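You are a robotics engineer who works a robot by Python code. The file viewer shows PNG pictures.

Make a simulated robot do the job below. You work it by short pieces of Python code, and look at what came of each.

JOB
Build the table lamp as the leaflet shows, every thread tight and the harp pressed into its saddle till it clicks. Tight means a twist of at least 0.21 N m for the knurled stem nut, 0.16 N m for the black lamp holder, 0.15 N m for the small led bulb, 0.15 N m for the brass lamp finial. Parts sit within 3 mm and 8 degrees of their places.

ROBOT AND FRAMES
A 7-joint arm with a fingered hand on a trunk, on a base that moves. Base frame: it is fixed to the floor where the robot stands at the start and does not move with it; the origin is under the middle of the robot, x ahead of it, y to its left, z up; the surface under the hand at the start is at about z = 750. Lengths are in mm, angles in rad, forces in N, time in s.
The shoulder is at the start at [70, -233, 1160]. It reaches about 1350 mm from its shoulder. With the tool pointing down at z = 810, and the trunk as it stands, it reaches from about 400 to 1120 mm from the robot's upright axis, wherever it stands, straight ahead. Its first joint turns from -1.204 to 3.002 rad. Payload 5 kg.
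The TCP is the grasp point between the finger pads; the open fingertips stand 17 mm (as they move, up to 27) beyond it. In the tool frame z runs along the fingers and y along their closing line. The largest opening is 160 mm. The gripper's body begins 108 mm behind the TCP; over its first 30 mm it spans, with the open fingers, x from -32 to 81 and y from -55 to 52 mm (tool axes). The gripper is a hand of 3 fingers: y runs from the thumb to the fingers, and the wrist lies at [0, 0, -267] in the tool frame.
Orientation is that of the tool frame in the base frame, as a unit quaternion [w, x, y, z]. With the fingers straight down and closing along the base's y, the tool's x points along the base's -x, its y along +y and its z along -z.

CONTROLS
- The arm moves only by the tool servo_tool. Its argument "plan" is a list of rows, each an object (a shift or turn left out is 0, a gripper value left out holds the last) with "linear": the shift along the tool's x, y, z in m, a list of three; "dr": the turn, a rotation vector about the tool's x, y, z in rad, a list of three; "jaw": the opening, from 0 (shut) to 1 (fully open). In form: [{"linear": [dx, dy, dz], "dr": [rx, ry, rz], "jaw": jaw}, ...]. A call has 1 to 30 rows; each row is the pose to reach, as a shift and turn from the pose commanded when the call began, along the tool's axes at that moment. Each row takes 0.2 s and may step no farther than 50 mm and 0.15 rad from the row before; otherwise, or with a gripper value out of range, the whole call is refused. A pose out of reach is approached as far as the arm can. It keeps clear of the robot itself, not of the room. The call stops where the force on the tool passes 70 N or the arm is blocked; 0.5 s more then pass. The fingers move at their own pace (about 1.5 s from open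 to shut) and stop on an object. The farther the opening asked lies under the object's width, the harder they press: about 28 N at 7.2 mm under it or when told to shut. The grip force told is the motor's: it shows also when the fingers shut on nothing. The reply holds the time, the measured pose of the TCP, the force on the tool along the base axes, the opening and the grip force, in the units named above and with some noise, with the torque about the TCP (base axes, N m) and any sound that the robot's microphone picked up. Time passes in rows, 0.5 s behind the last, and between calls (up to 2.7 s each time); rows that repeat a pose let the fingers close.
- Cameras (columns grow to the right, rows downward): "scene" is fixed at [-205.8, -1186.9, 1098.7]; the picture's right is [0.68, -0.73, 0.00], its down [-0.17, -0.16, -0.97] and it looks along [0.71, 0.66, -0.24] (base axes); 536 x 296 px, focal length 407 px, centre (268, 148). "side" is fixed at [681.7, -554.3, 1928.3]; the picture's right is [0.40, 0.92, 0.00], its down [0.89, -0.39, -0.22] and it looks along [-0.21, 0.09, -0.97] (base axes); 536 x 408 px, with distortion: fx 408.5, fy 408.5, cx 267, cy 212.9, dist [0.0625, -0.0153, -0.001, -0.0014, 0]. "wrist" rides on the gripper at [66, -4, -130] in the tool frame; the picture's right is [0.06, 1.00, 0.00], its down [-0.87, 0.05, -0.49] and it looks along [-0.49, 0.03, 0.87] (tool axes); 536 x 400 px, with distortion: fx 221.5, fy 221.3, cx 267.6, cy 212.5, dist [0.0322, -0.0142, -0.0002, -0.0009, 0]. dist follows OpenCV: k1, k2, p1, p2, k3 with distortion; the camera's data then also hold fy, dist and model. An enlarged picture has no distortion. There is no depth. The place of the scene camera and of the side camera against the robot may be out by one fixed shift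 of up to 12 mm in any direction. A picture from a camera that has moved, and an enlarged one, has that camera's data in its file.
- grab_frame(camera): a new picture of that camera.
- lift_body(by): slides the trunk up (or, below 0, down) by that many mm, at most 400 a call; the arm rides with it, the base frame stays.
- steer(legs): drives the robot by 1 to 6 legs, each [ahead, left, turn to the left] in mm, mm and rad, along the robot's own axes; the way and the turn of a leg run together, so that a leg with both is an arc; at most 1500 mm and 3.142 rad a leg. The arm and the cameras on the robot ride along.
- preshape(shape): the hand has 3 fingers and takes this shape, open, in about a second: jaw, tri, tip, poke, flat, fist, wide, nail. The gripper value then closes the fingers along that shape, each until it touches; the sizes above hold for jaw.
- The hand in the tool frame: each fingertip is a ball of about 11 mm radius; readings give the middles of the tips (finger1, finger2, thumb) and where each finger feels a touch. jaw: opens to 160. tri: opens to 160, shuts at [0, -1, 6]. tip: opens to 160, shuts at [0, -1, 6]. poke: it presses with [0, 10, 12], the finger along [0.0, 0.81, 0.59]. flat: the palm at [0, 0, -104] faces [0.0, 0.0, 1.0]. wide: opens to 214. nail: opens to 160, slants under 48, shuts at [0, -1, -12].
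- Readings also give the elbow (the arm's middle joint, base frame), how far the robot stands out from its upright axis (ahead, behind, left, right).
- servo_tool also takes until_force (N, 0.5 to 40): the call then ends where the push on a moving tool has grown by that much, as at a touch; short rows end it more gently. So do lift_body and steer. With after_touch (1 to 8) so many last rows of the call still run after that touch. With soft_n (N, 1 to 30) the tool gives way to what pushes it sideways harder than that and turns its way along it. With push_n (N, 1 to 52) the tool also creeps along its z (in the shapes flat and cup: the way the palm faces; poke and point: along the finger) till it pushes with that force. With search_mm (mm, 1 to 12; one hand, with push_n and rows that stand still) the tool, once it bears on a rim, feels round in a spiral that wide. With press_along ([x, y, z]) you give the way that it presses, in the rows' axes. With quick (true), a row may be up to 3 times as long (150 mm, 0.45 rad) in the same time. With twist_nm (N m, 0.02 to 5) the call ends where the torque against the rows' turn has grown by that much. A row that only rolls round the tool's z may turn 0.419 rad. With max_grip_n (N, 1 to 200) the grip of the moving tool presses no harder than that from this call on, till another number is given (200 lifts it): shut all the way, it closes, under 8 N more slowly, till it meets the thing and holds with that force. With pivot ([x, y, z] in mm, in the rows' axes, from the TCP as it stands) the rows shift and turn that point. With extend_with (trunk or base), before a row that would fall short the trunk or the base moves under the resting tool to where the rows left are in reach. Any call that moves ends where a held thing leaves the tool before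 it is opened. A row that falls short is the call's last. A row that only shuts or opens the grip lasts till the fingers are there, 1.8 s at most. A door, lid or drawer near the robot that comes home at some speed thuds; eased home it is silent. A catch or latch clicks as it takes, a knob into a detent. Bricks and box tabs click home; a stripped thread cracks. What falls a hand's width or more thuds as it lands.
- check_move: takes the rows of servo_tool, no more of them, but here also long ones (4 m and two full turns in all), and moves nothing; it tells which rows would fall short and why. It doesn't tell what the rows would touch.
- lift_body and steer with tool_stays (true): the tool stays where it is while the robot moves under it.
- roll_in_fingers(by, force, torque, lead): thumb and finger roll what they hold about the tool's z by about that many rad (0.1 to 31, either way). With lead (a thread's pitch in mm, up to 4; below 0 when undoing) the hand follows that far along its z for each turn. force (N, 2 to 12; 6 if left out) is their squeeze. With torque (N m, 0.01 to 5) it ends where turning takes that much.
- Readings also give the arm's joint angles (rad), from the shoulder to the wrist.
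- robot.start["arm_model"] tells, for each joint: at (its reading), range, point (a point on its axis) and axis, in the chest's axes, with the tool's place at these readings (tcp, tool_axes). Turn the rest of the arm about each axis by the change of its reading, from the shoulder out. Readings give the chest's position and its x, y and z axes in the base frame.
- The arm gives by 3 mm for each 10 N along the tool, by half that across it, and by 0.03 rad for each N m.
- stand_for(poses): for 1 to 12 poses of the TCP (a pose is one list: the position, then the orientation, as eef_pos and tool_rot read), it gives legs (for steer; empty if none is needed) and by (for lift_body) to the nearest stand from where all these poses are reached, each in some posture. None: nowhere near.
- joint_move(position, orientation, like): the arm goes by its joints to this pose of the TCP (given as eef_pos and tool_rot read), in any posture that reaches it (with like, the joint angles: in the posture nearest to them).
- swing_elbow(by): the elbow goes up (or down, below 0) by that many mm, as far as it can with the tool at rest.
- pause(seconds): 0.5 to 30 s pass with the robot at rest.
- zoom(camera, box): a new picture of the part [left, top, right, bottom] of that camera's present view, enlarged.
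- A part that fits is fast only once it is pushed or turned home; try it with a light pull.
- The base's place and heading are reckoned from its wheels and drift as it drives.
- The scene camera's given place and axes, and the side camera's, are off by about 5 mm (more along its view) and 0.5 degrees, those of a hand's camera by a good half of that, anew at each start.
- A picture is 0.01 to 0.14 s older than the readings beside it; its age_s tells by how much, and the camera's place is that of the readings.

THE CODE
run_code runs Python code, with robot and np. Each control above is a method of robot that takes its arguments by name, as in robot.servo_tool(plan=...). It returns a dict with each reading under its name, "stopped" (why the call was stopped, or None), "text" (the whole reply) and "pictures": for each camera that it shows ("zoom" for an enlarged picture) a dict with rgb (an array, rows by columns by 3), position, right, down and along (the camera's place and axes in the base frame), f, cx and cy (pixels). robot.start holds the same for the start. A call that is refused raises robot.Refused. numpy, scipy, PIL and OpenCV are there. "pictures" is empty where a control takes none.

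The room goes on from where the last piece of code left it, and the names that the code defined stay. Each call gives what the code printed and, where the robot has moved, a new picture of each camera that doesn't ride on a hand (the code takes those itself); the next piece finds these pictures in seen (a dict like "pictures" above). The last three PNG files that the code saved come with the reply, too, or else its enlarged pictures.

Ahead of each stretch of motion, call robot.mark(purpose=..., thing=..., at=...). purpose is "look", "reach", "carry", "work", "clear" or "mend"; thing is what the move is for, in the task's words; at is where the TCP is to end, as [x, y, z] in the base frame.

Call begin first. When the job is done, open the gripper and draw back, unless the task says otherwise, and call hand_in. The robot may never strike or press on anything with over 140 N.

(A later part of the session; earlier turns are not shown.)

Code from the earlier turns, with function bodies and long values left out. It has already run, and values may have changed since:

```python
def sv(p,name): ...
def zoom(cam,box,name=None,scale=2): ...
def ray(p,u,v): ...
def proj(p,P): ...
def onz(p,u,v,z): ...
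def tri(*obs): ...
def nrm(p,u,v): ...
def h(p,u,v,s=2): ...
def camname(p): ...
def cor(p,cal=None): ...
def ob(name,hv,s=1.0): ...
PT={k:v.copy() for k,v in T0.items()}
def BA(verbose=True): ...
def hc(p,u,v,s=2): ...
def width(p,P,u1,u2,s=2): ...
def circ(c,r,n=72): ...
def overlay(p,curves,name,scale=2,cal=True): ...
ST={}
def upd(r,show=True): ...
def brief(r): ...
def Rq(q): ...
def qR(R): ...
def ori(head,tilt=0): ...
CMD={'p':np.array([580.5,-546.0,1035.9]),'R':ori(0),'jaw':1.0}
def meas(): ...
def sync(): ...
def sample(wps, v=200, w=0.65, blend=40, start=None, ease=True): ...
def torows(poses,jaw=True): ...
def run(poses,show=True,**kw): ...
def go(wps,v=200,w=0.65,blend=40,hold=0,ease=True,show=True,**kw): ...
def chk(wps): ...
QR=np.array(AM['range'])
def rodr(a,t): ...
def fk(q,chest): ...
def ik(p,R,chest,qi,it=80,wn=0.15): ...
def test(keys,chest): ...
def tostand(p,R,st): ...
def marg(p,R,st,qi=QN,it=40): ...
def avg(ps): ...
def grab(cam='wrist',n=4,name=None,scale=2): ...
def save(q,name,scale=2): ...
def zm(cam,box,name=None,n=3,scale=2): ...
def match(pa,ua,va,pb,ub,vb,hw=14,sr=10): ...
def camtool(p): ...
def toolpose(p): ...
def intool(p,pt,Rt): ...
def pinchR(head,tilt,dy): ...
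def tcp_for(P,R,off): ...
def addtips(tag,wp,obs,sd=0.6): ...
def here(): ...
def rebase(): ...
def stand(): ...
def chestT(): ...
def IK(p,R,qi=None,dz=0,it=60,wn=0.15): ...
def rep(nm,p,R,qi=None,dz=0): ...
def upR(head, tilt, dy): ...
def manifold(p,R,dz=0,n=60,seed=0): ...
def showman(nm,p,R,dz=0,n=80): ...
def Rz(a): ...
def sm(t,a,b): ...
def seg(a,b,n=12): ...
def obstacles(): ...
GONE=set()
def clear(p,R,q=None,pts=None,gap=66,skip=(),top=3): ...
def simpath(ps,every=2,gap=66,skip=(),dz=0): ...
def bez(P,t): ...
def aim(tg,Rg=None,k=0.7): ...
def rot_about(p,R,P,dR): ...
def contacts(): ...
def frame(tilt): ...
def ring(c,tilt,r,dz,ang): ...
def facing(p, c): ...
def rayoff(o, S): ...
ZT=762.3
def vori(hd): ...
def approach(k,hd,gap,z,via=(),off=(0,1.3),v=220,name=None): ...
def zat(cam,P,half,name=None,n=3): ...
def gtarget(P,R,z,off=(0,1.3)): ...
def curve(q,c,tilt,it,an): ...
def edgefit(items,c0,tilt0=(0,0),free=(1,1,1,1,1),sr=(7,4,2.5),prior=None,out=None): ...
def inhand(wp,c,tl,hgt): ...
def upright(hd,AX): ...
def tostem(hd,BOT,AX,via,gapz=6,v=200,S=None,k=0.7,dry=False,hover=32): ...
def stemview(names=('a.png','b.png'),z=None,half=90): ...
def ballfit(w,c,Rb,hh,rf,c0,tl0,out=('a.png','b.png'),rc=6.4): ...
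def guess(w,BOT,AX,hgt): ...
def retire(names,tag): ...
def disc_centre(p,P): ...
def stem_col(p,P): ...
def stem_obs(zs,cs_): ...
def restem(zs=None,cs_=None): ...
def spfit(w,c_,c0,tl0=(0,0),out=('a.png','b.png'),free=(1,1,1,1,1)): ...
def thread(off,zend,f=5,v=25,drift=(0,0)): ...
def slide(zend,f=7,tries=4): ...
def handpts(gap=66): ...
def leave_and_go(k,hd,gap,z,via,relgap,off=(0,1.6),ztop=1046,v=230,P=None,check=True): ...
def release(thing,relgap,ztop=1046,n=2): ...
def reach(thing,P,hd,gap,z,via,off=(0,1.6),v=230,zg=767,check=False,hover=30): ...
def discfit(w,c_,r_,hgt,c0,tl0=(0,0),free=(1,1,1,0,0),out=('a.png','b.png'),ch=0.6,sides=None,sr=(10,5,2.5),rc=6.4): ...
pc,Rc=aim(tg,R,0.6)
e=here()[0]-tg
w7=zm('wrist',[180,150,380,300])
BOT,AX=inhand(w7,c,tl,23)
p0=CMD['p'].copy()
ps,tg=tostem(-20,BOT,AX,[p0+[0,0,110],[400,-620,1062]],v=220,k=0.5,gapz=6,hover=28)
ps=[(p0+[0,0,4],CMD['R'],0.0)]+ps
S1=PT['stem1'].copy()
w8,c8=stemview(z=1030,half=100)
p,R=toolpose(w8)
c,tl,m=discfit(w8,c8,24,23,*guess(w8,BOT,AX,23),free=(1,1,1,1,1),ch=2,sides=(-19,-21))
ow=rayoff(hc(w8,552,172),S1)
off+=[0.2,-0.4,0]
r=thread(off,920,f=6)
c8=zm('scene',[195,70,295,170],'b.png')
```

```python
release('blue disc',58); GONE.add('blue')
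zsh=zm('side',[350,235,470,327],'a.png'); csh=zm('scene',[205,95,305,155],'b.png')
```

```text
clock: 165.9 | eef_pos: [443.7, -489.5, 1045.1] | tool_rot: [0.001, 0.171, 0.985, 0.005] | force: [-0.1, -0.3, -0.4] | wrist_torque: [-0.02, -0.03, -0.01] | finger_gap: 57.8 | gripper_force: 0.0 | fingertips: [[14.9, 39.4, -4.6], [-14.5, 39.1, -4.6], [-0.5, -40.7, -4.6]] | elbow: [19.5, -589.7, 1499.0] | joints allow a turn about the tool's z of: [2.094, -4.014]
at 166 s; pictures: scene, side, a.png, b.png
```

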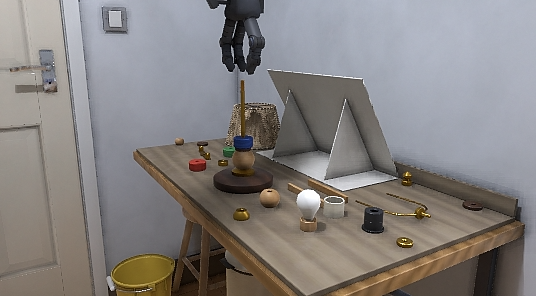

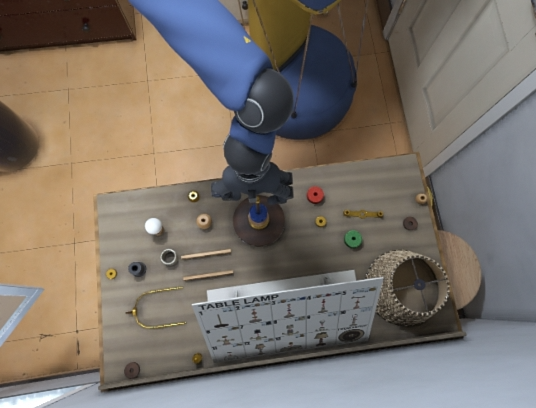

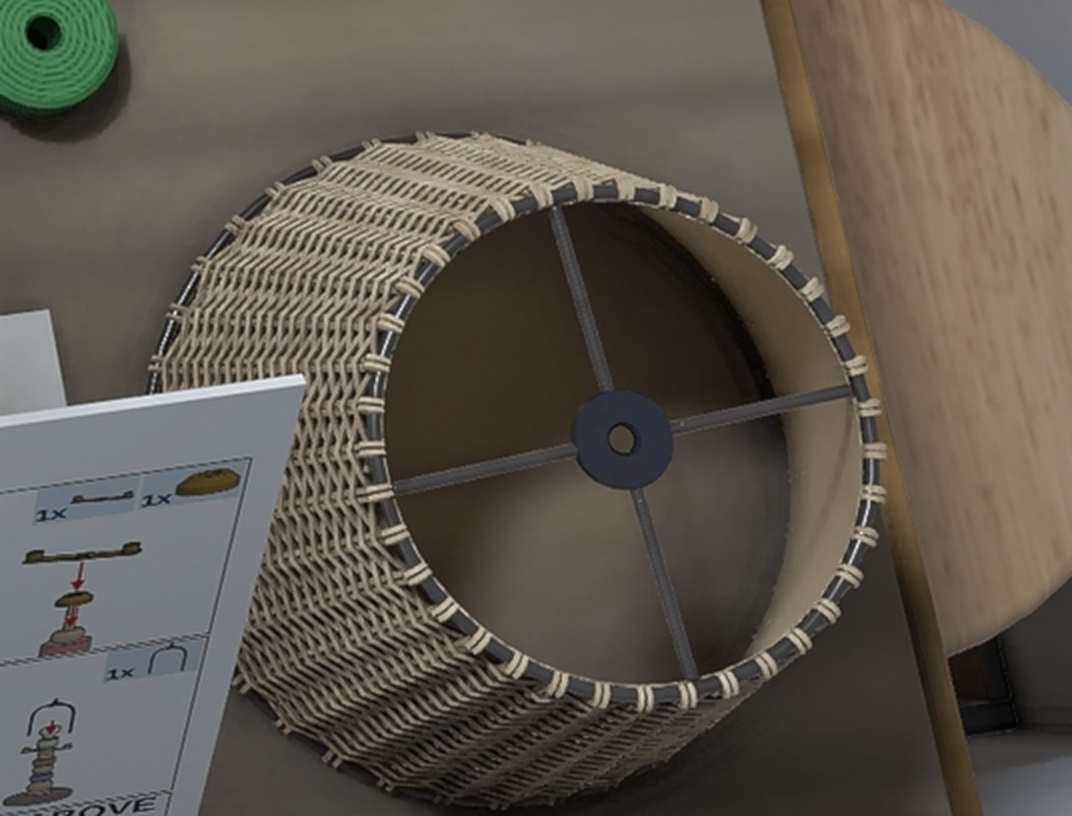

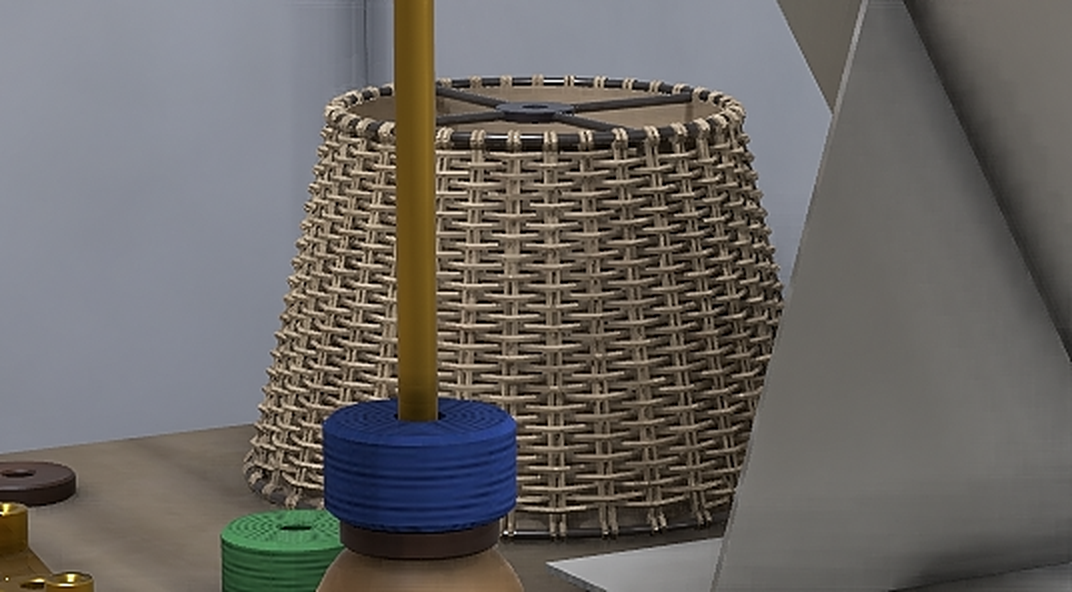

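```python
ob('shade',h(zsh,623,438)); ob('shade',h(csh,536,107)); BA(['shade'])
SH=PT['shade'].copy()
print([np.linalg.norm(onz(*hc(zsh,u,v),SH[2]-2)[:2]-SH[:2]).round(1) for u,v in((375,440),(872,440),(600,192),(640,696))],[np.linalg.norm(onz(*hc(zsh,u,v),ZT+2)[:2]-SH[:2]).round(1) for u,v in((160,350),(350,153),(300,735))])
sp=[onz(*hc(zsh,u,v),SH[2]-2)-SH for u,v in((395,489),(850,390),(556,208),(690,678))]; print([np.degrees(np.arctan2(a[1],a[0])).round(1) for a in sp])
overlay(csh,[circ(SH-[0,0,2],65),circ([SH[0],SH[1],ZT+2],95),circ(SH,13)],'a.png')
_ob=obstacles
def obstacles():
    G=set(GONE); GONE.add('shade'); O=_ob(); GONE.clear(); GONE.update(G)
    if 'shade' not in GONE: O['shade']=(np.concatenate([circ([SH[0],SH[1],z],r_,50) for z,r_ in((SH[2],66),(SH[2]-40,76),(SH[2]-80,86),(765,96))]),2)
    return O
for hd in(-20,0,20): print(hd,clear(gtarget(PT['sp3'],vori(hd),765),vori(hd),gap=44,top=4))
reach('dark spacer',PT['sp3'],-10,44,790,[([470,-420,1055],None,50),([590,-150,960],vori(-10),44)],check=True)
```

```text
side [-7.9   2.07 -2.02] [ 0.12  0.13 -0.04] sd [2.  2.2 0.9] [0.11 0.1  0.04]
scene [-0.76  5.9  -9.11] [-0.27 -0.43 -0.51] sd [1.1 1.9 0.7] [0.1  0.06 0.06]
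wrist [-0.19  0.27 -8.53] [-0.05  0.02 -0.08] sd [0.2 0.3 0.5] [0.08 0.05 0.05]
shade [ 777.5 -189.5  895.5] [0.7 0.7 1. ]
rms 0.5 [('finial', 'wrist', array([ 0.6, -2.6]))]
[np.float64(69.0), np.float64(70.7), np.float64(69.4), np.float64(70.2)] [np.float64(102.6), np.float64(102.9), np.float64(102.5)]
[np.float64(-101.1), np.float64(78.2), np.float64(167.9), np.float64(-11.4)]
-20 [(2, 'table'), (27, 'ballS'), (67, 'shade'), (70, 'green')]
0 [(2, 'table'), (8, 'ballS'), (49, 'shade'), (68, 'green')]
20 [(-6, 'ballS'), (2, 'table'), (30, 'shade'), (80, 'green')]
0 [ 451. -466. 1048.] e0 m0.29 j2 [ 0.2  2.3 -0.4  1.9 -1.2  0.6  1. ] [  37. -581. 1509.] [(24, 'stem'), (186, 'leaflet'), (245, 'strut0.8')]
3 [ 502. -349. 1030.] e0 m0.30 j2 [-0.   2.3 -0.2  2.  -1.1  0.6  1.2] [ 121. -538. 1514.] [(68, 'stem'), (169, 'leaflet'), (207, 'strut0.8')]
6 [ 553. -234.  990.] e0 m0.28 j2 [-0.3  2.3  0.1  1.9 -1.   0.5  1.3] [ 215. -478. 1500.] [(157, 'leaflet'), (157, 'shade'), (181, 'stem')]
9 [ 597. -137.  927.] e0 m0.23 j2 [-0.6  2.3  0.4  1.8 -1.   0.5  1.4] [ 301. -412. 1463.] [(109, 'shade'), (146, 'green'), (150, 'ballS')]
12 [624. -87. 810.] e0 m0.20 j2 [-0.9  2.4  0.5  1.7 -0.9  0.4  1.4] [ 369. -364. 1392.] [(38, 'ballS'), (47, 'table'), (68, 'shade')]
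14 [624. -87. 790.] e0 m0.20 j2 [-0.9  2.4  0.5  1.7 -0.9  0.3  1.4] [ 375. -364. 1379.] [(24, 'ballS'), (27, 'table'), (67, 'shade')]
15 every row is in reach
at 166 s; pictures: scene, side, a.png
```

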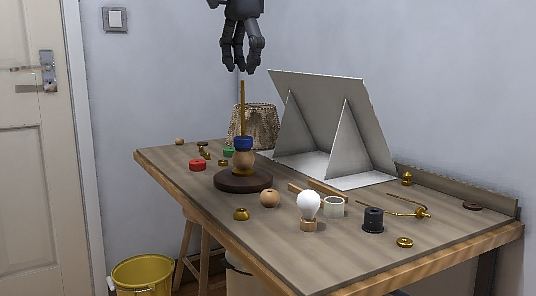

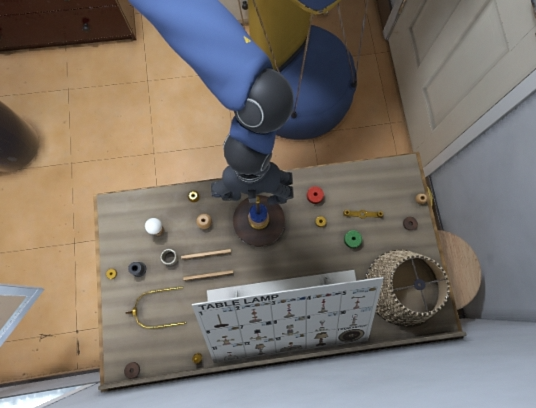

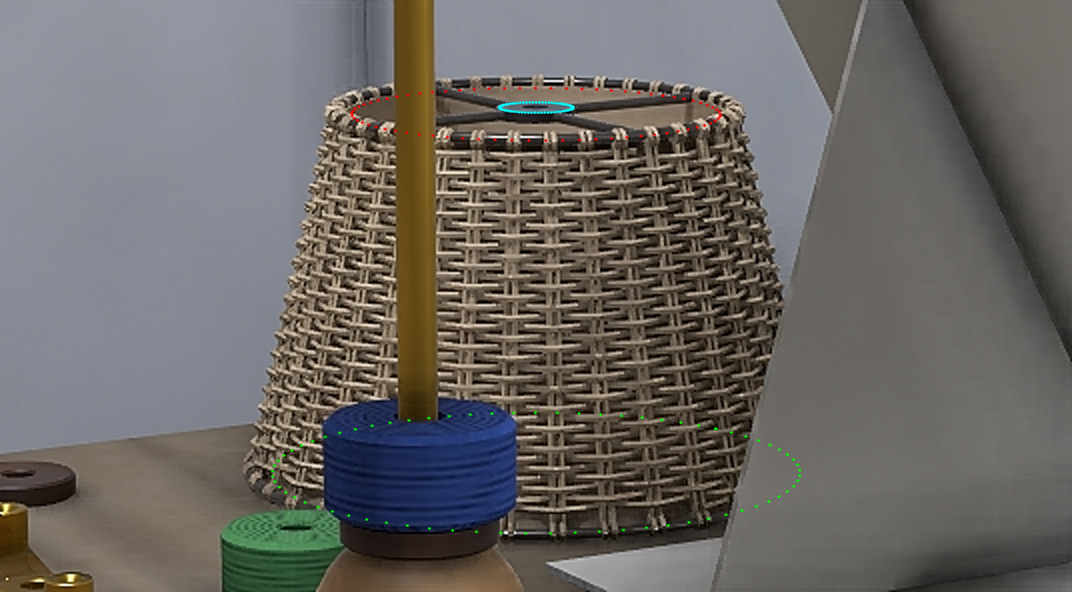

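```python
_ob2=obstacles
def obstacles():
    O=_ob2()
    if 'shade' not in GONE: O['shade']=(np.concatenate([circ([SH[0],SH[1],z],r_,50) for z,r_ in((SH[2],71),(SH[2]-45,82),(SH[2]-90,93),(765,103))]),3)
    if 'saddle' not in GONE: O['saddle']=(np.array([PT['sad1']-[0,0,5],PT['sad2']-[0,0,5]]),8)
    return O
print(clear(gtarget(PT['sp3'],vori(-15),765),vori(-15),gap=44,top=4))
R=reach('dark spacer',PT['sp3'],-15,44,783,[([470,-420,1055],None,50),([590,-150,960],vori(-15),44)])
S1=restem()
def flatfit(P,rad=20,hgt=8,free=(1,1,1,0,0),out=('a.png',),half=80,ch=0.7,rc=6.4,hw=None):
    w=hw or zat('wrist',P,half)
    c,tl,m=edgefit([(w,rc,0,(-180,180)),(w,rad-ch,0,(140,220)),(w,rad,-ch,(-45,45)),(w,rad,-hgt+ch,(-45,45))],P,free=free,sr=(14,7,3),out=out,prior=lambda z:np.array([(z[2]-P[2])/0.15]))
    p,R=toolpose(w); print('part',c.round(1),'in tool',(R.T@(c-p)).round(1),round(m,2)); return c
c=flatfit(PT['sp3']-[0,0,0.5])
```

```text
[(2, 'table'), (22, 'saddle'), (23, 'ballS'), (57, 'shade')]
clock: 169.4 | eef_pos: [625.2, -85.9, 784.6] | tool_rot: [0.0, 0.131, 0.991, 0.008] | force: [0.3, 0.0, -0.6] | wrist_torque: [0.0, -0.04, -0.02] | finger_gap: 43.0 | gripper_force: 0.2 | fingertips: [[14.9, 31.9, -12.1], [-14.6, 32.7, -13.0], [0.3, -34.1, -12.3]] | elbow: [373.0, -347.8, 1396.4] | joints allow a turn about the tool's z of: [1.571, -4.538]
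off [2.1 1.1 1.7]
stem moved: side [-0.59  0.92  0.  ] n 290 scene lateral -1.11 vs -1.06
part [624.6 -82.7 768.8] in tool [ 3.3  1.9 16. ] 0.58
at 169 s; pictures: scene, side, a.png
```

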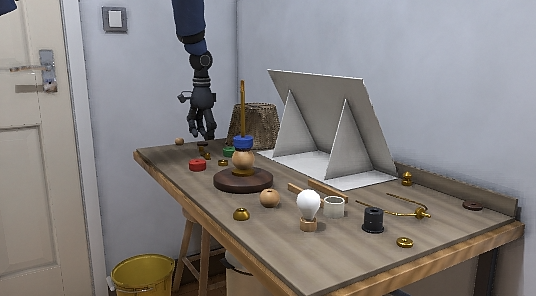

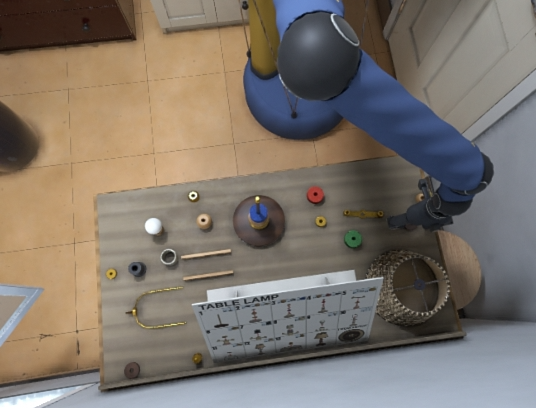

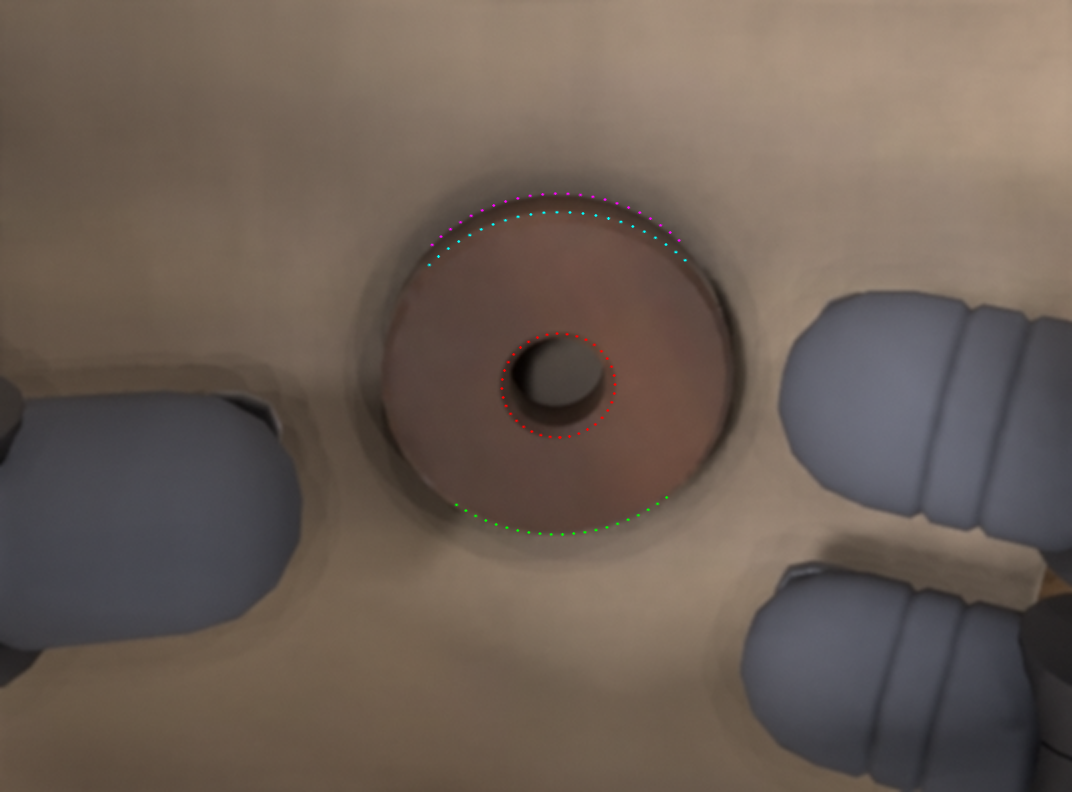

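```python
import inspect
print(PT)
c=flatfit(c)
print(here()[0],CMD['p'],CMD['jaw']*160)
print(ST['text'] if 'text' in ST else ST)
```

```text
{'blue': array([ 304.11444081, -862.31394366,  784.92216245]), 'cap': array([ 301.86118887, -631.23282498,  777.82789875]), 'ballM': array([ 386.63161747, -629.4799422 ,  795.91184831]), 'sleeve': array([ 445.40076247, -755.90219395,  793.30265054]), 'holder': array([ 438.83171981, -849.10208578,  799.22209107]), 'washer': array([ 421.35913483, -920.8708039 ,  769.9311621 ]), 'foot': array([ 668.42300061, -832.67902635,  776.3769607 ]), 'finial': array([ 725.47681853, -780.59361665,  797.89169088]), 'sp1': array([ 683.99892948, -948.88918586,  770.30621841]), 'harp_tip': array([ 539.93517497, -916.27901983,  775.93381303]), 'harp_l1': array([ 536.7917409 , -751.28834208,  764.12765713]), 'harp_l2': array([ 628.71377199, -777.9708834 ,  764.12205266]), 'red': array([ 440.50439717, -303.22456513,  785.75532324]), 'nut': array([ 518.49056825, -319.79591014,  773.93335321]), 'green': array([ 601.84778031, -258.69512602,  785.9182125 ]), 'ballL': array([ 434.165921  , -158.13788206,  807.93875908]), 'ballS': array([572.71672248, -24.96272866, 785.25965978]), 'sp2': array([484.31428329, -25.79884711, 770.29688953]), 'sp3': array([624.75515712, -85.2966239 , 770.3345165 ]), 'sad1': array([ 524.86718694, -241.32730628,  779.98093545]), 'sad2': array([ 566.22262341, -154.94367573,  779.94049616]), 'bulbc': array([ 354.61487037, -760.5186677 ,  817.03569233]), 'stem0': array([ 446.0994825 , -483.53378308,  789.88929806]), 'stem1': array([ 446.0122963 , -483.42282262, 1018.78473885]), 'lf1': array([ 570.18014076, -695.45604384,  765.33797983]), 'f1': array([ 560.63365343, -456.34021666, 1029.16685825]), 'f2': array([ 590.62626556, -456.53203698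, 1028.82933706]), 'th': array([ 574.74683892, -638.31665359, 1030.35542758]), 'lf2': array([ 681.98958421, -291.42103367,  764.86283726]), 'lfTR': array([ 609.70362414, -705.81404354, 1025.92478499]), 'f1b': array([ 605.7399431 , -775.77284986,  888.17580827]), 'f2b': array([ 633.50069052, -779.85167069,  898.95262074]), 'thb': array([ 606.99533461, -865.91565254,  895.0000574 ]), 't0c': array([ 659.27854688, -784.58632885,  809.93860994]), 't1c': array([ 686.03413377, -785.3441622 ,  823.56949825]), 't2c': array([ 675.95987595, -873.08892117,  809.84590816]), 'foot2': array([ 669.04535749, -830.38908481,  776.36528323]), 't0d': array([ 685.60826332, -867.07645632,  821.18160843]), 't2d': array([ 665.91568898, -784.83959415,  791.27346836]), 'stem0_a': array([ 446.70927082, -484.47154651,  789.88929806]), 'stem1_a': array([ 446.62675782, -484.3610536 , 1018.77531086]), 'shade': array([ 777.52900733, -189.53835087,  895.48045817])}
part [624.6 -82.7 768.8] in tool [ 3.2  1.9 16. ] 0.6
[626.392215   -85.72463226 784.70188267] [624.34108701 -86.84195458 783.        ] 44.0
clock: 169.4
eef_pos: [625.2, -85.9, 784.6]
tool_rot: [0.0, 0.131, 0.991, 0.008]
force: [0.3, 0.0, -0.6]
wrist_torque: [0.0, -0.04, -0.02]
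finger_gap: 43.0
gripper_force: 0.2
shape: nail
fingertips: [[14.9, 31.9, -12.1], [-14.6, 32.7, -13.0], [0.3, -34.1, -12.3]]
joint angles: [-0.895, 2.398, 0.412, 1.765, -0.826, 0.347, 1.562]
elbow: [373.0, -347.8, 1396.4]
joints allow a turn about the tool's z of: [1.571, -4.538]
trunk travel left (down, up): [-550.0, 390.0]
robot x, y, heading: [-260.5, 23.1, 0.428]
stands out: [842.0, 280.0, 280.0, 709.0]
chest position: [-254.8, 20.7, 1160.8]
chest axes: [[0.9099, 0.4149, -0.0043], [-0.4149, 0.9099, 0.0048], [0.0059, -0.0026, 1.0]]
at 169 s; pictures: a.png
```

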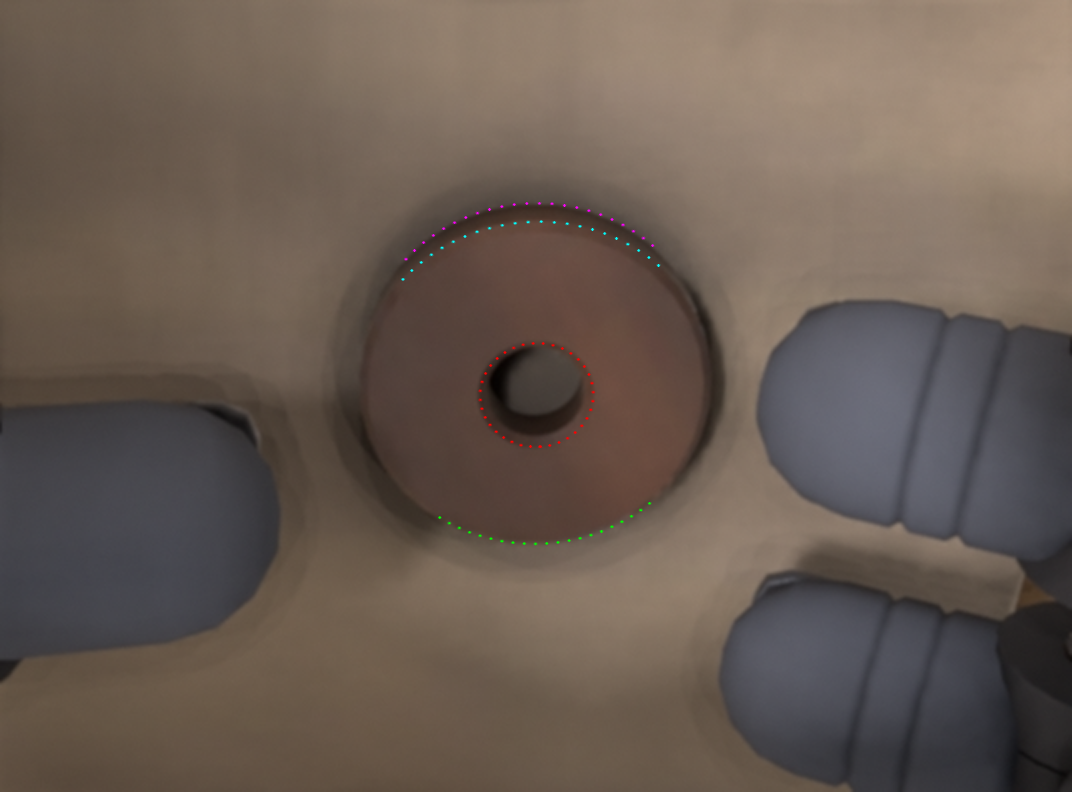

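```python
p,Rh=here(); d=Rh@np.array([3.2,0.3,20.3]); print(d)
tg=CMD['p']+d
ps=[(CMD['p']+d*np.array([a,a,b]),CMD['R'],CMD['jaw']) for a,b in((0.6,0.3),(1,0.7),(1,0.93),(1,1))]
r=run(ps)
c=flatfit(c); print(here()[0])
```

```text
[ -2.89871654   1.44807878 -20.29582495]
clock: 170.4 | eef_pos: [620.9, -84.5, 764.1] | tool_rot: [0.001, 0.131, 0.991, 0.008] | force: [0.9, 0.1, 0.2] | wrist_torque: [-0.02, 0.0, -0.02] | finger_gap: 43.0 | gripper_force: 0.0 | fingertips: [[14.9, 31.9, -12.1], [-14.6, 32.7, -13.0], [0.3, -34.1, -12.3]] | elbow: [379.5, -344.9, 1387.9] | joints allow a turn about the tool's z of: [1.571, -4.538]
part [624.8 -83.4 767.7] in tool [-2.5  1.2 -3.2] 0.66
[621.6455709  -84.13041022 764.30998877]
at 170 s; pictures: scene, side, a.png
```

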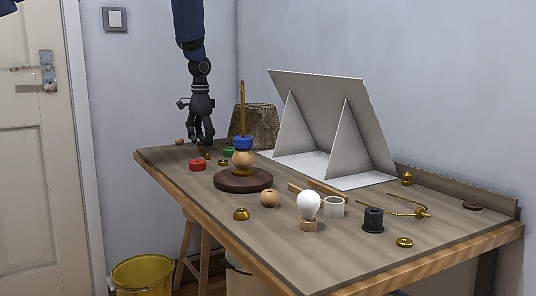

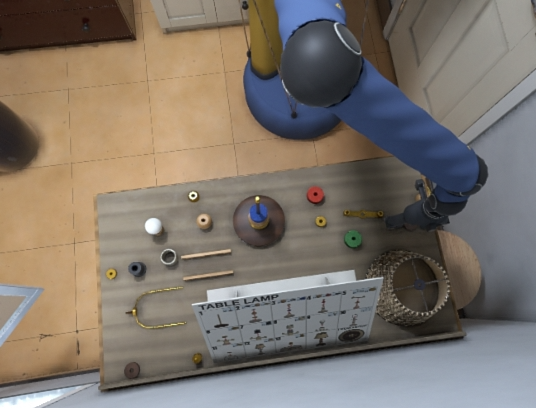

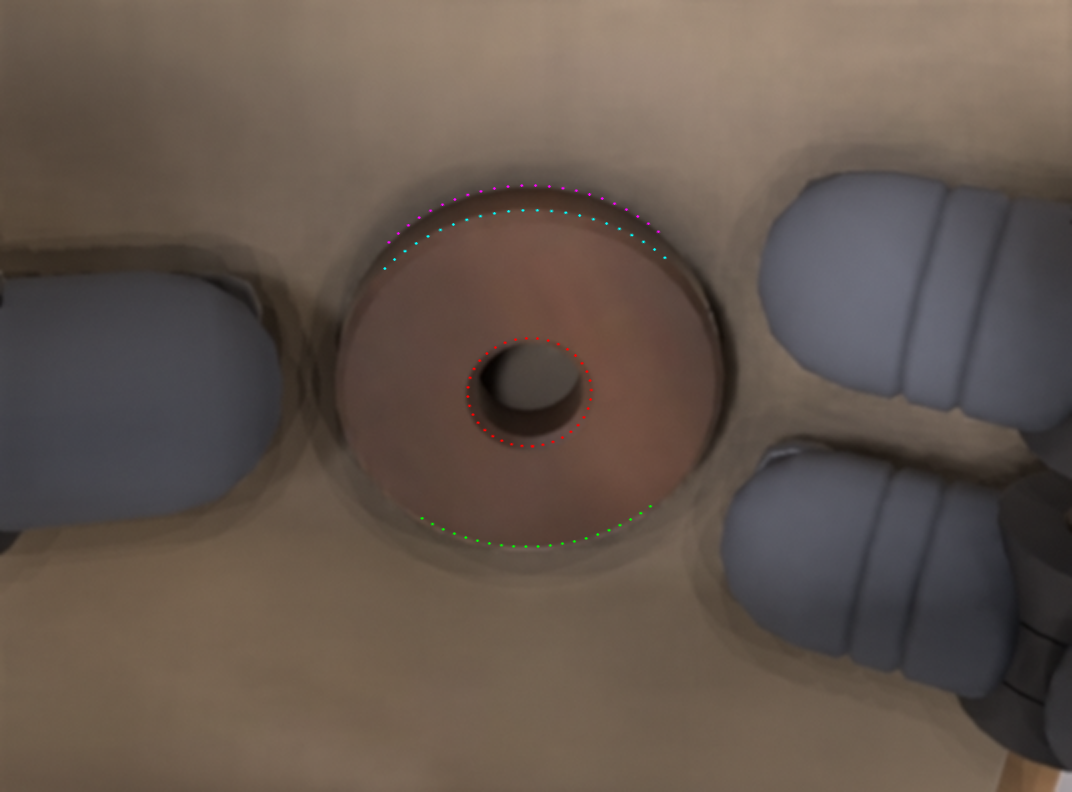

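```python
p0=CMD['p']+CMD['R']@np.array([-1.8,0,0])
r=run([(p0,CMD['R'],0.0),(p0,CMD['R'],0.0),(p0,CMD['R'],0.0)],max_grip_n=12,show='full')
print(contacts())
c=flatfit(c)
```

```text
clock: 171.5
eef_pos: [624.7, -85.3, 766.0]
tool_rot: [0.001, 0.131, 0.991, 0.008]
force: [-0.3, -0.3, 0.0]
mean force: [0.14, 0.07, 0.37]
wrist_torque: [0.01, 0.01, -0.01]
finger_gap: 28.8
gripper_force: 11.9
shape: nail
fingertips: [[14.7, 22.6, -12.7], [-14.8, 24.2, -11.5], [-0.2, -29.4, -13.6]]
touch: [[9.0, 16.7, -2.4], [-8.9, 18.0, -2.0], [-1.4, -21.5, -1.9]]
joint angles: [-0.927, 2.4, 0.415, 1.763, -0.806, 0.325, 1.569]
elbow: [378.5, -341.3, 1385.3]
joints allow a turn about the tool's z of: [1.571, -4.538]
trunk travel left (down, up): [-550.0, 390.0]
robot x, y, heading: [-260.5, 23.1, 0.428]
stands out: [837.0, 280.0, 280.0, 708.0]
chest position: [-254.7, 20.7, 1160.9]
chest axes: [[0.9099, 0.4147, -0.0043], [-0.4147, 0.9099, 0.0048], [0.0059, -0.0026, 1.0]]
[625.  -84.7 765.7] [array([616.6, -59.3, 778.8]), array([645.5, -65.3, 777.6]), array([ 617.5, -113.4,  778.8])]
[array([  4. ,  -7. , -10.4]), array([-7.3, -4.3, -9.6]), array([  3.2,   7.5, -11.6])]
None
part [624.8 -85.9 768.3] in tool [-0.  -1.6 -2.8] 0.68
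at 171 s; pictures: scene, side, a.png
```

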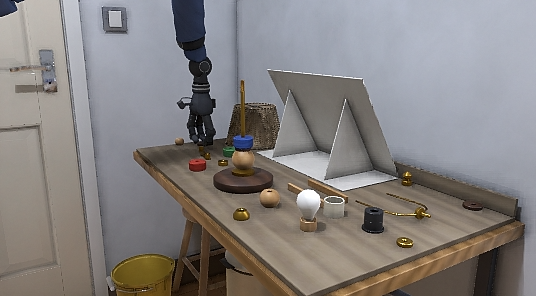

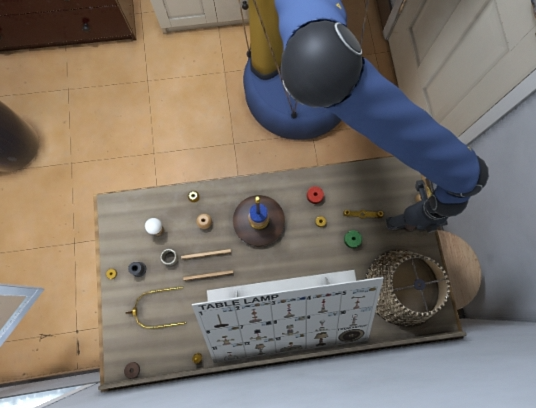

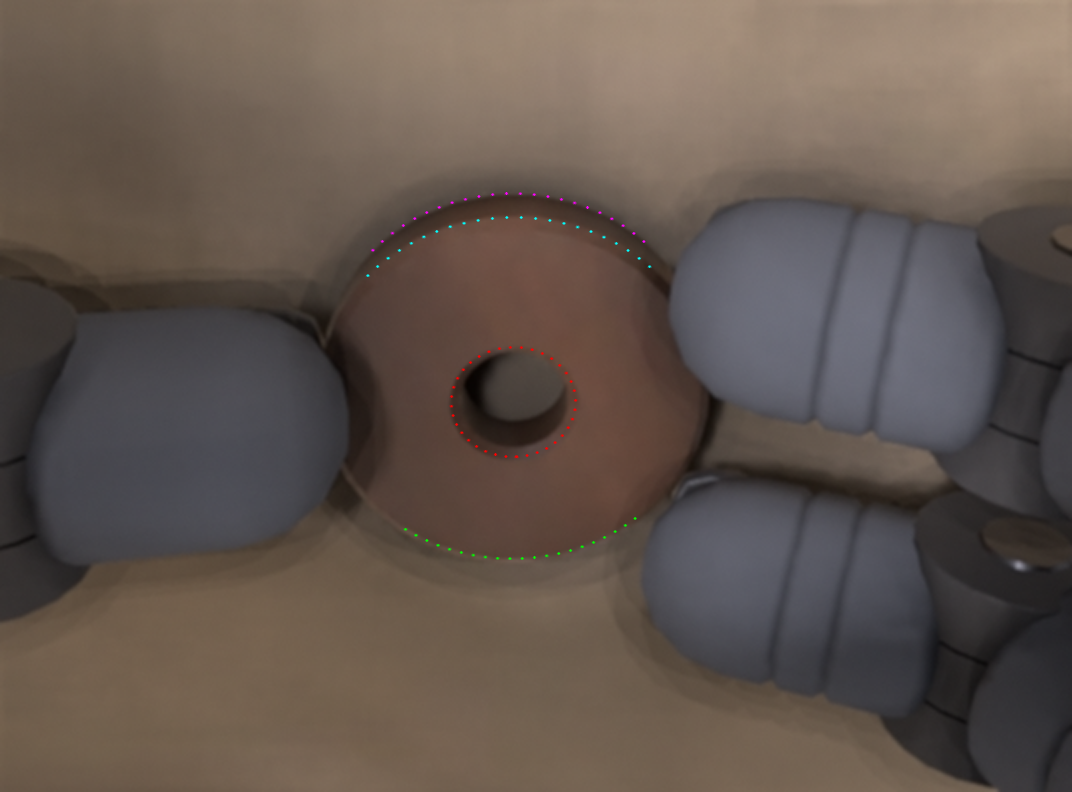

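```python
GONE.add('sp3')
p,Rh=here(); AX=Rh.T@np.array([0,0,1.]); BOT=Rh.T@(c-[0,0,8]-p); print(BOT,AX)
p0=CMD['p'].copy()
lift=[(p0+[0,0,z],CMD['R'],0.0) for z in(4,12,26)]
sv=dict(CMD); CMD['p']=p0+[0,0,26]
ps,tg=tostem(-20,BOT,AX,[p0+[-20,-5,110],[490,-230,1000],[455,-400,1058]])
CMD.update(sv)
ps=lift+ps
simpath([(a,b,None) for a,b,_ in ps],3,gap=40); print(len(ps),tg)
```

```text
[-0.11906305 -1.2824344   5.36404206] [ 0.00006381  0.01725553 -0.99985111]
0 [623. -86. 767.] e0 m0.18 j2 [-0.9  2.4  0.4  1.7 -0.8  0.3  1.5] [ 383. -350. 1379.] [(3, 'table'), (21, 'ballS'), (22, 'saddle')]
3 [618. -87. 809.] e0 m0.21 j2 [-0.9  2.4  0.5  1.8 -0.9  0.3  1.5] [ 368. -368. 1393.] [(36, 'ballS'), (41, 'saddle'), (46, 'table')]
6 [ 578. -122.  901.] e0 m0.29 j2 [-0.7  2.3  0.4  1.9 -1.   0.4  1.5] [ 313. -427. 1434.] [(117, 'shade'), (118, 'saddle'), (122, 'ballS')]
9 [ 518. -195.  968.] e0 m0.33 j5 [-0.4  2.2  0.3  2.  -1.1  0.4  1.4] [ 232. -502. 1459.] [(171, 'shade'), (185, 'saddle'), (190, 'leaflet')]
12 [ 479. -286. 1019.] e0 m0.29 j5 [-0.1  2.2  0.   2.1 -1.2  0.5  1.3] [ 141. -549. 1487.] [(120, 'stem'), (208, 'leaflet'), (230, 'shade')]
15 [ 457. -393. 1055.] e0 m0.29 j2 [ 0.2  2.3 -0.3  2.  -1.2  0.6  1.2] [  61. -564. 1516.] [(44, 'stem'), (201, 'leaflet'), (244, 'strut0.8')]
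18 [ 445. -483. 1073.] e0 m0.24 j2 [ 0.3  2.3 -0.5  1.9 -1.1  0.6  1. ] [  19. -566. 1530.] [(56, 'stem'), (194, 'leaflet'), (260, 'strut0.2')]
21 [ 445. -483. 1048.] e0 m0.26 j2 [ 0.3  2.3 -0.5  1.9 -1.1  0.6  1. ] [  25. -573. 1520.] [(34, 'stem'), (187, 'leaflet'), (250, 'strut0.2')]
23 [ 445. -483. 1046.] e0 m0.26 j2 [ 0.3  2.3 -0.5  1.9 -1.1  0.6  1. ] [  26. -574. 1520.] [(33, 'stem'), (187, 'leaflet'), (250, 'strut0.2')]
24 [ 446.30763185 -482.26428071 1030.17011895]
at 171 s; pictures: none, as the robot has not moved
```

```python
def tostem2(hd,BOT,AX,via,gapz=6,v=200,S=None,k=0.7,dry=False,hover=32,lift=(4,12,26),Rs=None):
    S=PT['stem1'] if S is None else S
    Rs=upright(hd,AX) if Rs is None else Rs; tg=S+[0,0,gapz]-Rs@BOT; pc,Rc=aim(tg,Rs,k)
    p0=CMD['p'].copy(); pre=[(p0+[0,0,z],CMD['R'],CMD['jaw']) for z in lift]
    st=pre[-1] if pre else None
    ps=sample([(a,None if i==0 and len(via)>1 else Rc) for i,a in enumerate(via)]+[(pc+[0,0,hover],Rc)],v=v,w=0.6,blend=60,start=st)
    ps=pre+ps[:-1]+[(pc+[0,0,dz],Rc,ps[-1][2]) for dz in(hover*0.85,hover*0.5,hover*0.22,2,0,0)]
    if dry:
        simpath([(a,b,None) for a,b,_ in ps],3,gap=50); print(len(ps),robot.check_move(plan=torows(ps[:30],False))['text'].split('\n')[0])
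    return ps,tg
ps,tg=tostem2(-20,BOT,AX,[p0+[-20,-5,110],[490,-230,1000],[455,-400,1058]])
print(ps[-1][0],tg,len(ps))
robot.mark(purpose='carry',thing='dark spacer',at=[446,-483,920])
r=run(ps)
w,cc=stemview()
c,tl,m=spfit(w,cc,*guess(w,BOT,AX,8)); print(c,tl,m,inhand(w,c,tl,8))
```

```text
[ 445.04758028 -483.08936391 1028.07835217] [ 446.30763185 -482.26428071 1030.17011895] 24
clock: 176.4 | eef_pos: [442.5, -482.4, 1030.5] | tool_rot: [0.001, 0.175, 0.984, 0.008] | force: [0.9, 0.1, 0.2] | wrist_torque: [0.02, 0.02, 0.01] | finger_gap: 27.9 | gripper_force: 12.1 | fingertips: [[14.8, 23.5, -10.9], [-14.8, 24.2, -11.5], [-0.7, -28.5, -13.3]] | touch: [[9.0, 16.5, -2.4], [-9.2, 18.2, -1.4], [-0.6, -20.2, -2.4]] | elbow: [23.6, -599.9, 1483.4] | joints allow a turn about the tool's z of: [1.92, -4.189]
[ 444.45240728 -483.13682475 1034.80698545] [0.00092241 0.00304395] 0.3683400340075064 (array([-0.0456115, -0.4378147,  4.3461616]), array([-0.00140405,  0.01533491, -0.99988143]))
at 176 s; pictures: scene, side, a.png, b.png
```

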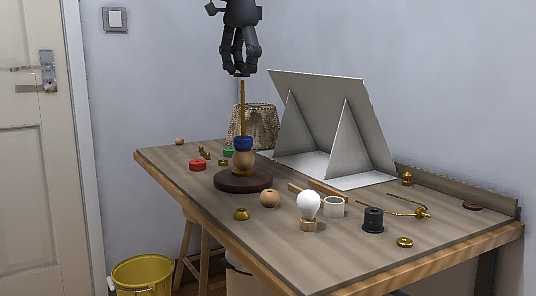

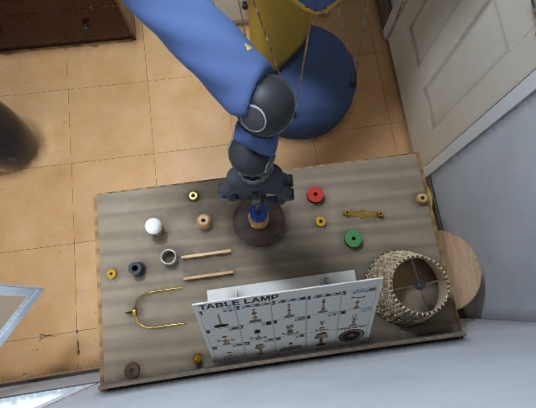

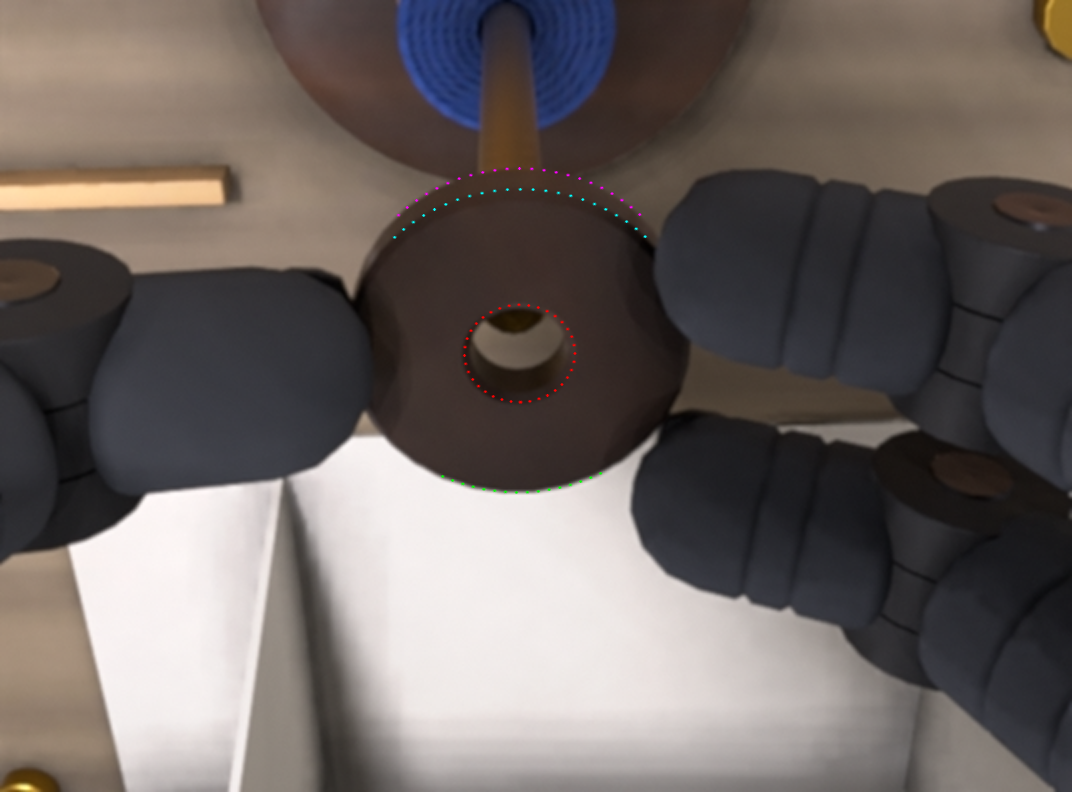

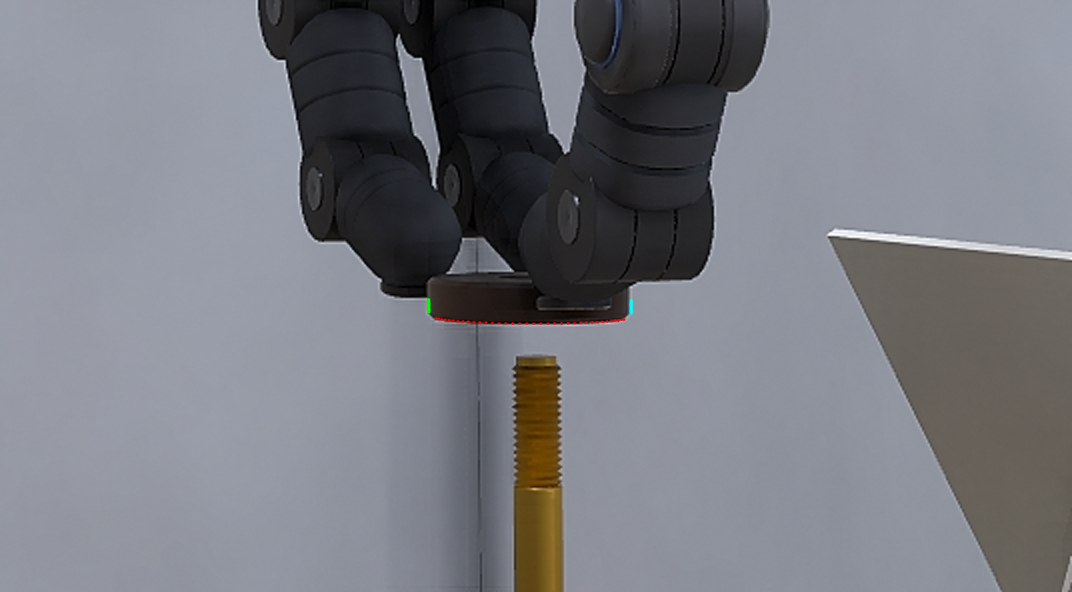

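```python
S1=PT['stem1']
ro=rayoff(hc(w,510,150),S1); rs=rayoff(hc(cc,538,358),S1); print(ro,rs)
off=c-8*frame(tl)[:,2]-S1-0.6*ro-0.6*rs; off[2]=0; print(off)
r=thread(off,920,f=6)
```

```text
[-0.18741956 -0.66663986  0.        ] [ 0.14756826 -0.13721355  0.        ]
[-1.56032982  0.77568923  0.        ]
clock: 181.8 | eef_pos: [443.8, -483.5, 917.7] | tool_rot: [0.001, 0.175, 0.984, 0.008] | force: [0.1, 0.3, 1.1] | wrist_torque: [0.05, -0.02, 0.01] | finger_gap: 27.6 | gripper_force: 11.9 | fingertips: [[15.3, 22.6, -11.9], [-14.8, 24.2, -11.5], [-0.7, -28.5, -13.3]] | touch: [[8.7, 16.7, -2.4], [-8.6, 17.1, -1.4], [-0.4, -20.1, -2.4]] | elbow: [57.8, -629.8, 1429.9] | joints allow a turn about the tool's z of: [1.92, -4.189]
[ 444.17653099 -483.49491179  918.03721531]
at 182 s; pictures: scene, side
```

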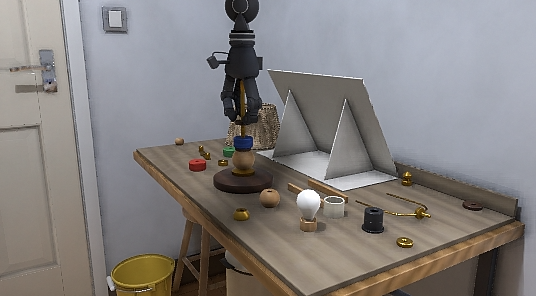

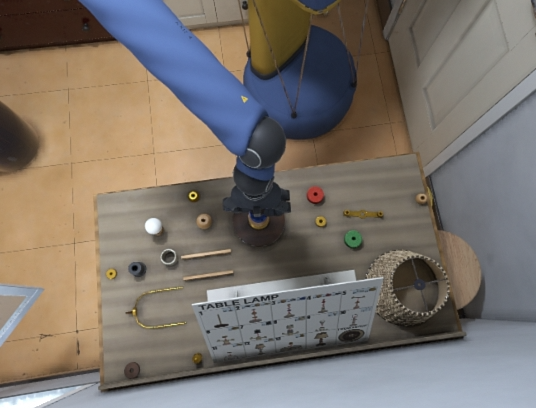

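```python
r=release('dark spacer',48)
for hd in(-35,-20,-5,10):
    R=vori(hd); tg=gtarget(PT['ballM'],R,768,(0,1.6)); q,e,pts=IK(tg,R); print(hd,e,np.minimum(q-QR[:,0],QR[:,1]-q).min().round(2),clear(tg,R,q,pts,gap=50,skip=('ballM',),top=4))
reach('medium ball',PT['ballM'],-20,50,812,[([400,-600,1040],None,50)],check=True)
q=zat('scene',[446,-483,880],70,'a.png')
```

```text
clock: 184.4 | eef_pos: [442.7, -483.4, 1048.5] | tool_rot: [0.002, 0.175, 0.984, 0.008] | force: [-0.3, -1.7, 0.9] | wrist_torque: [-0.02, 0.0, -0.01] | finger_gap: 48.8 | gripper_force: 0.0 | fingertips: [[15.3, 35.0, -12.5], [-15.0, 34.4, -12.2], [-0.4, -36.6, -14.2]] | elbow: [19.8, -592.9, 1493.0] | joints allow a turn about the tool's z of: [1.92, -4.014]
-35 3.544245989844576e-13 0.52 [(3, 'table'), (32, 'bulb'), (38, 'cap'), (74, 'stem')]
-20 4.294499163998312e-13 0.51 [(3, 'table'), (22, 'bulb'), (49, 'cap'), (67, 'sleeve')]
-5 4.961937399234229e-13 0.51 [(3, 'table'), (23, 'bulb'), (50, 'sleeve'), (53, 'cap')]
10 4.8803828767562e-13 0.51 [(3, 'table'), (35, 'bulb'), (38, 'sleeve'), (43, 'cap')]
0 [ 436. -506. 1046.] e0 m0.29 j2 [ 0.3  2.3 -0.5  1.9 -1.2  0.6  1. ] [  13. -591. 1504.] [(27, 'stem'), (189, 'leaflet'), (250, 'strut0.2')]
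3 [ 399. -603. 1005.] e0 m0.27 j2 [ 0.4  2.3 -0.8  1.9 -1.1  0.6  0.8] [ -23. -605. 1495.] [(52, 'stem'), (190, 'bulb'), (196, 'leaflet')]
6 [ 388. -626.  876.] e0 m0.39 j2 [ 0.4  2.2 -1.   1.9 -1.   0.4  0.8] [   1. -640. 1436.] [(70, 'bulb'), (71, 'stem'), (77, 'ballM')]
9 [ 386. -631.  812.] e0 m0.45 j2 [ 0.4  2.1 -1.   1.9 -0.9  0.3  0.8] [  20. -652. 1405.] [(17, 'ballM'), (34, 'bulb'), (47, 'table')]
10 every row is in reach
at 184 s; pictures: scene, side, a.png
```

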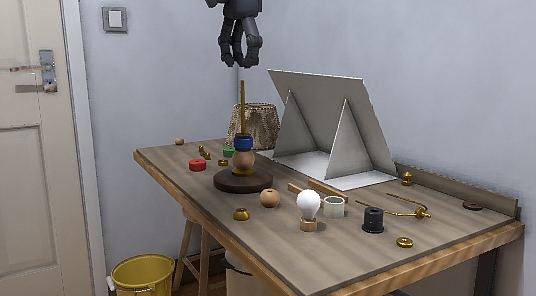

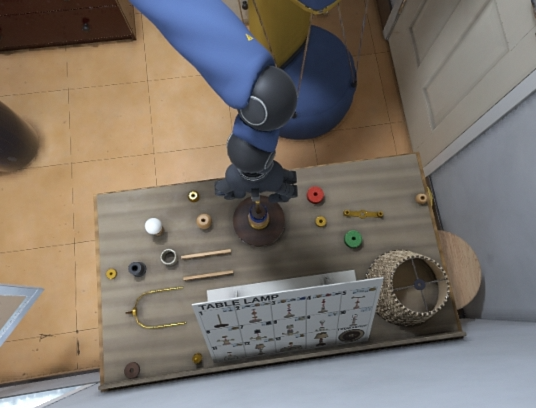

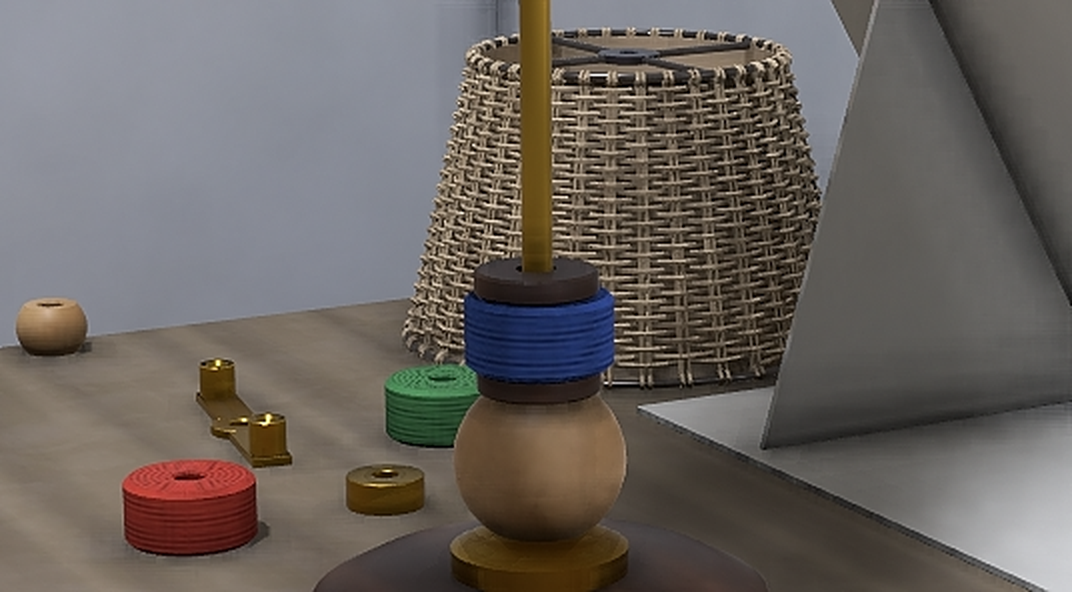

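```python
R=reach('medium ball',PT['ballM'],-26,50,806,[([400,-600,1042],None,50)],zg=768)
w=zat('wrist',PT['ballM'],80); cs=zat('scene',PT['ballM']-[0,0,10],45)
c,tl,m=ballfit(w,cs,22,17,np.sqrt(22**2-17**2),PT['ballM'],(0,0)); p,Rh=toolpose(w); print(c,tl,m,Rh.T@(c-p))
print(restem())
```

```text
clock: 187.1 | eef_pos: [390.4, -633.1, 807.1] | tool_rot: [0.001, 0.223, 0.975, 0.008] | force: [0.0, 0.4, 0.0] | wrist_torque: [-0.01, 0.02, 0.02] | finger_gap: 49.4 | gripper_force: 0.1 | fingertips: [[14.4, 35.6, -11.1], [-15.8, 35.5, -10.9], [0.0, -37.5, -12.0]] | elbow: [10.5, -661.4, 1385.2] | joints allow a turn about the tool's z of: [2.094, -4.189]
off [ 4.6 -2.5  0.9]
[ 386.19424316 -630.44435013  795.97753062] [-0.00012095  0.00186108] 0.2668006564623996 [ 5.3561721   0.80206003 10.77127646]
stem moved: side [-0.59  0.92  0.  ] n 290 scene lateral -1.08 vs -1.06
[ 446.02451088 -483.43418619 1018.78473885]
at 187 s; pictures: scene, side, a.png, b.png
```

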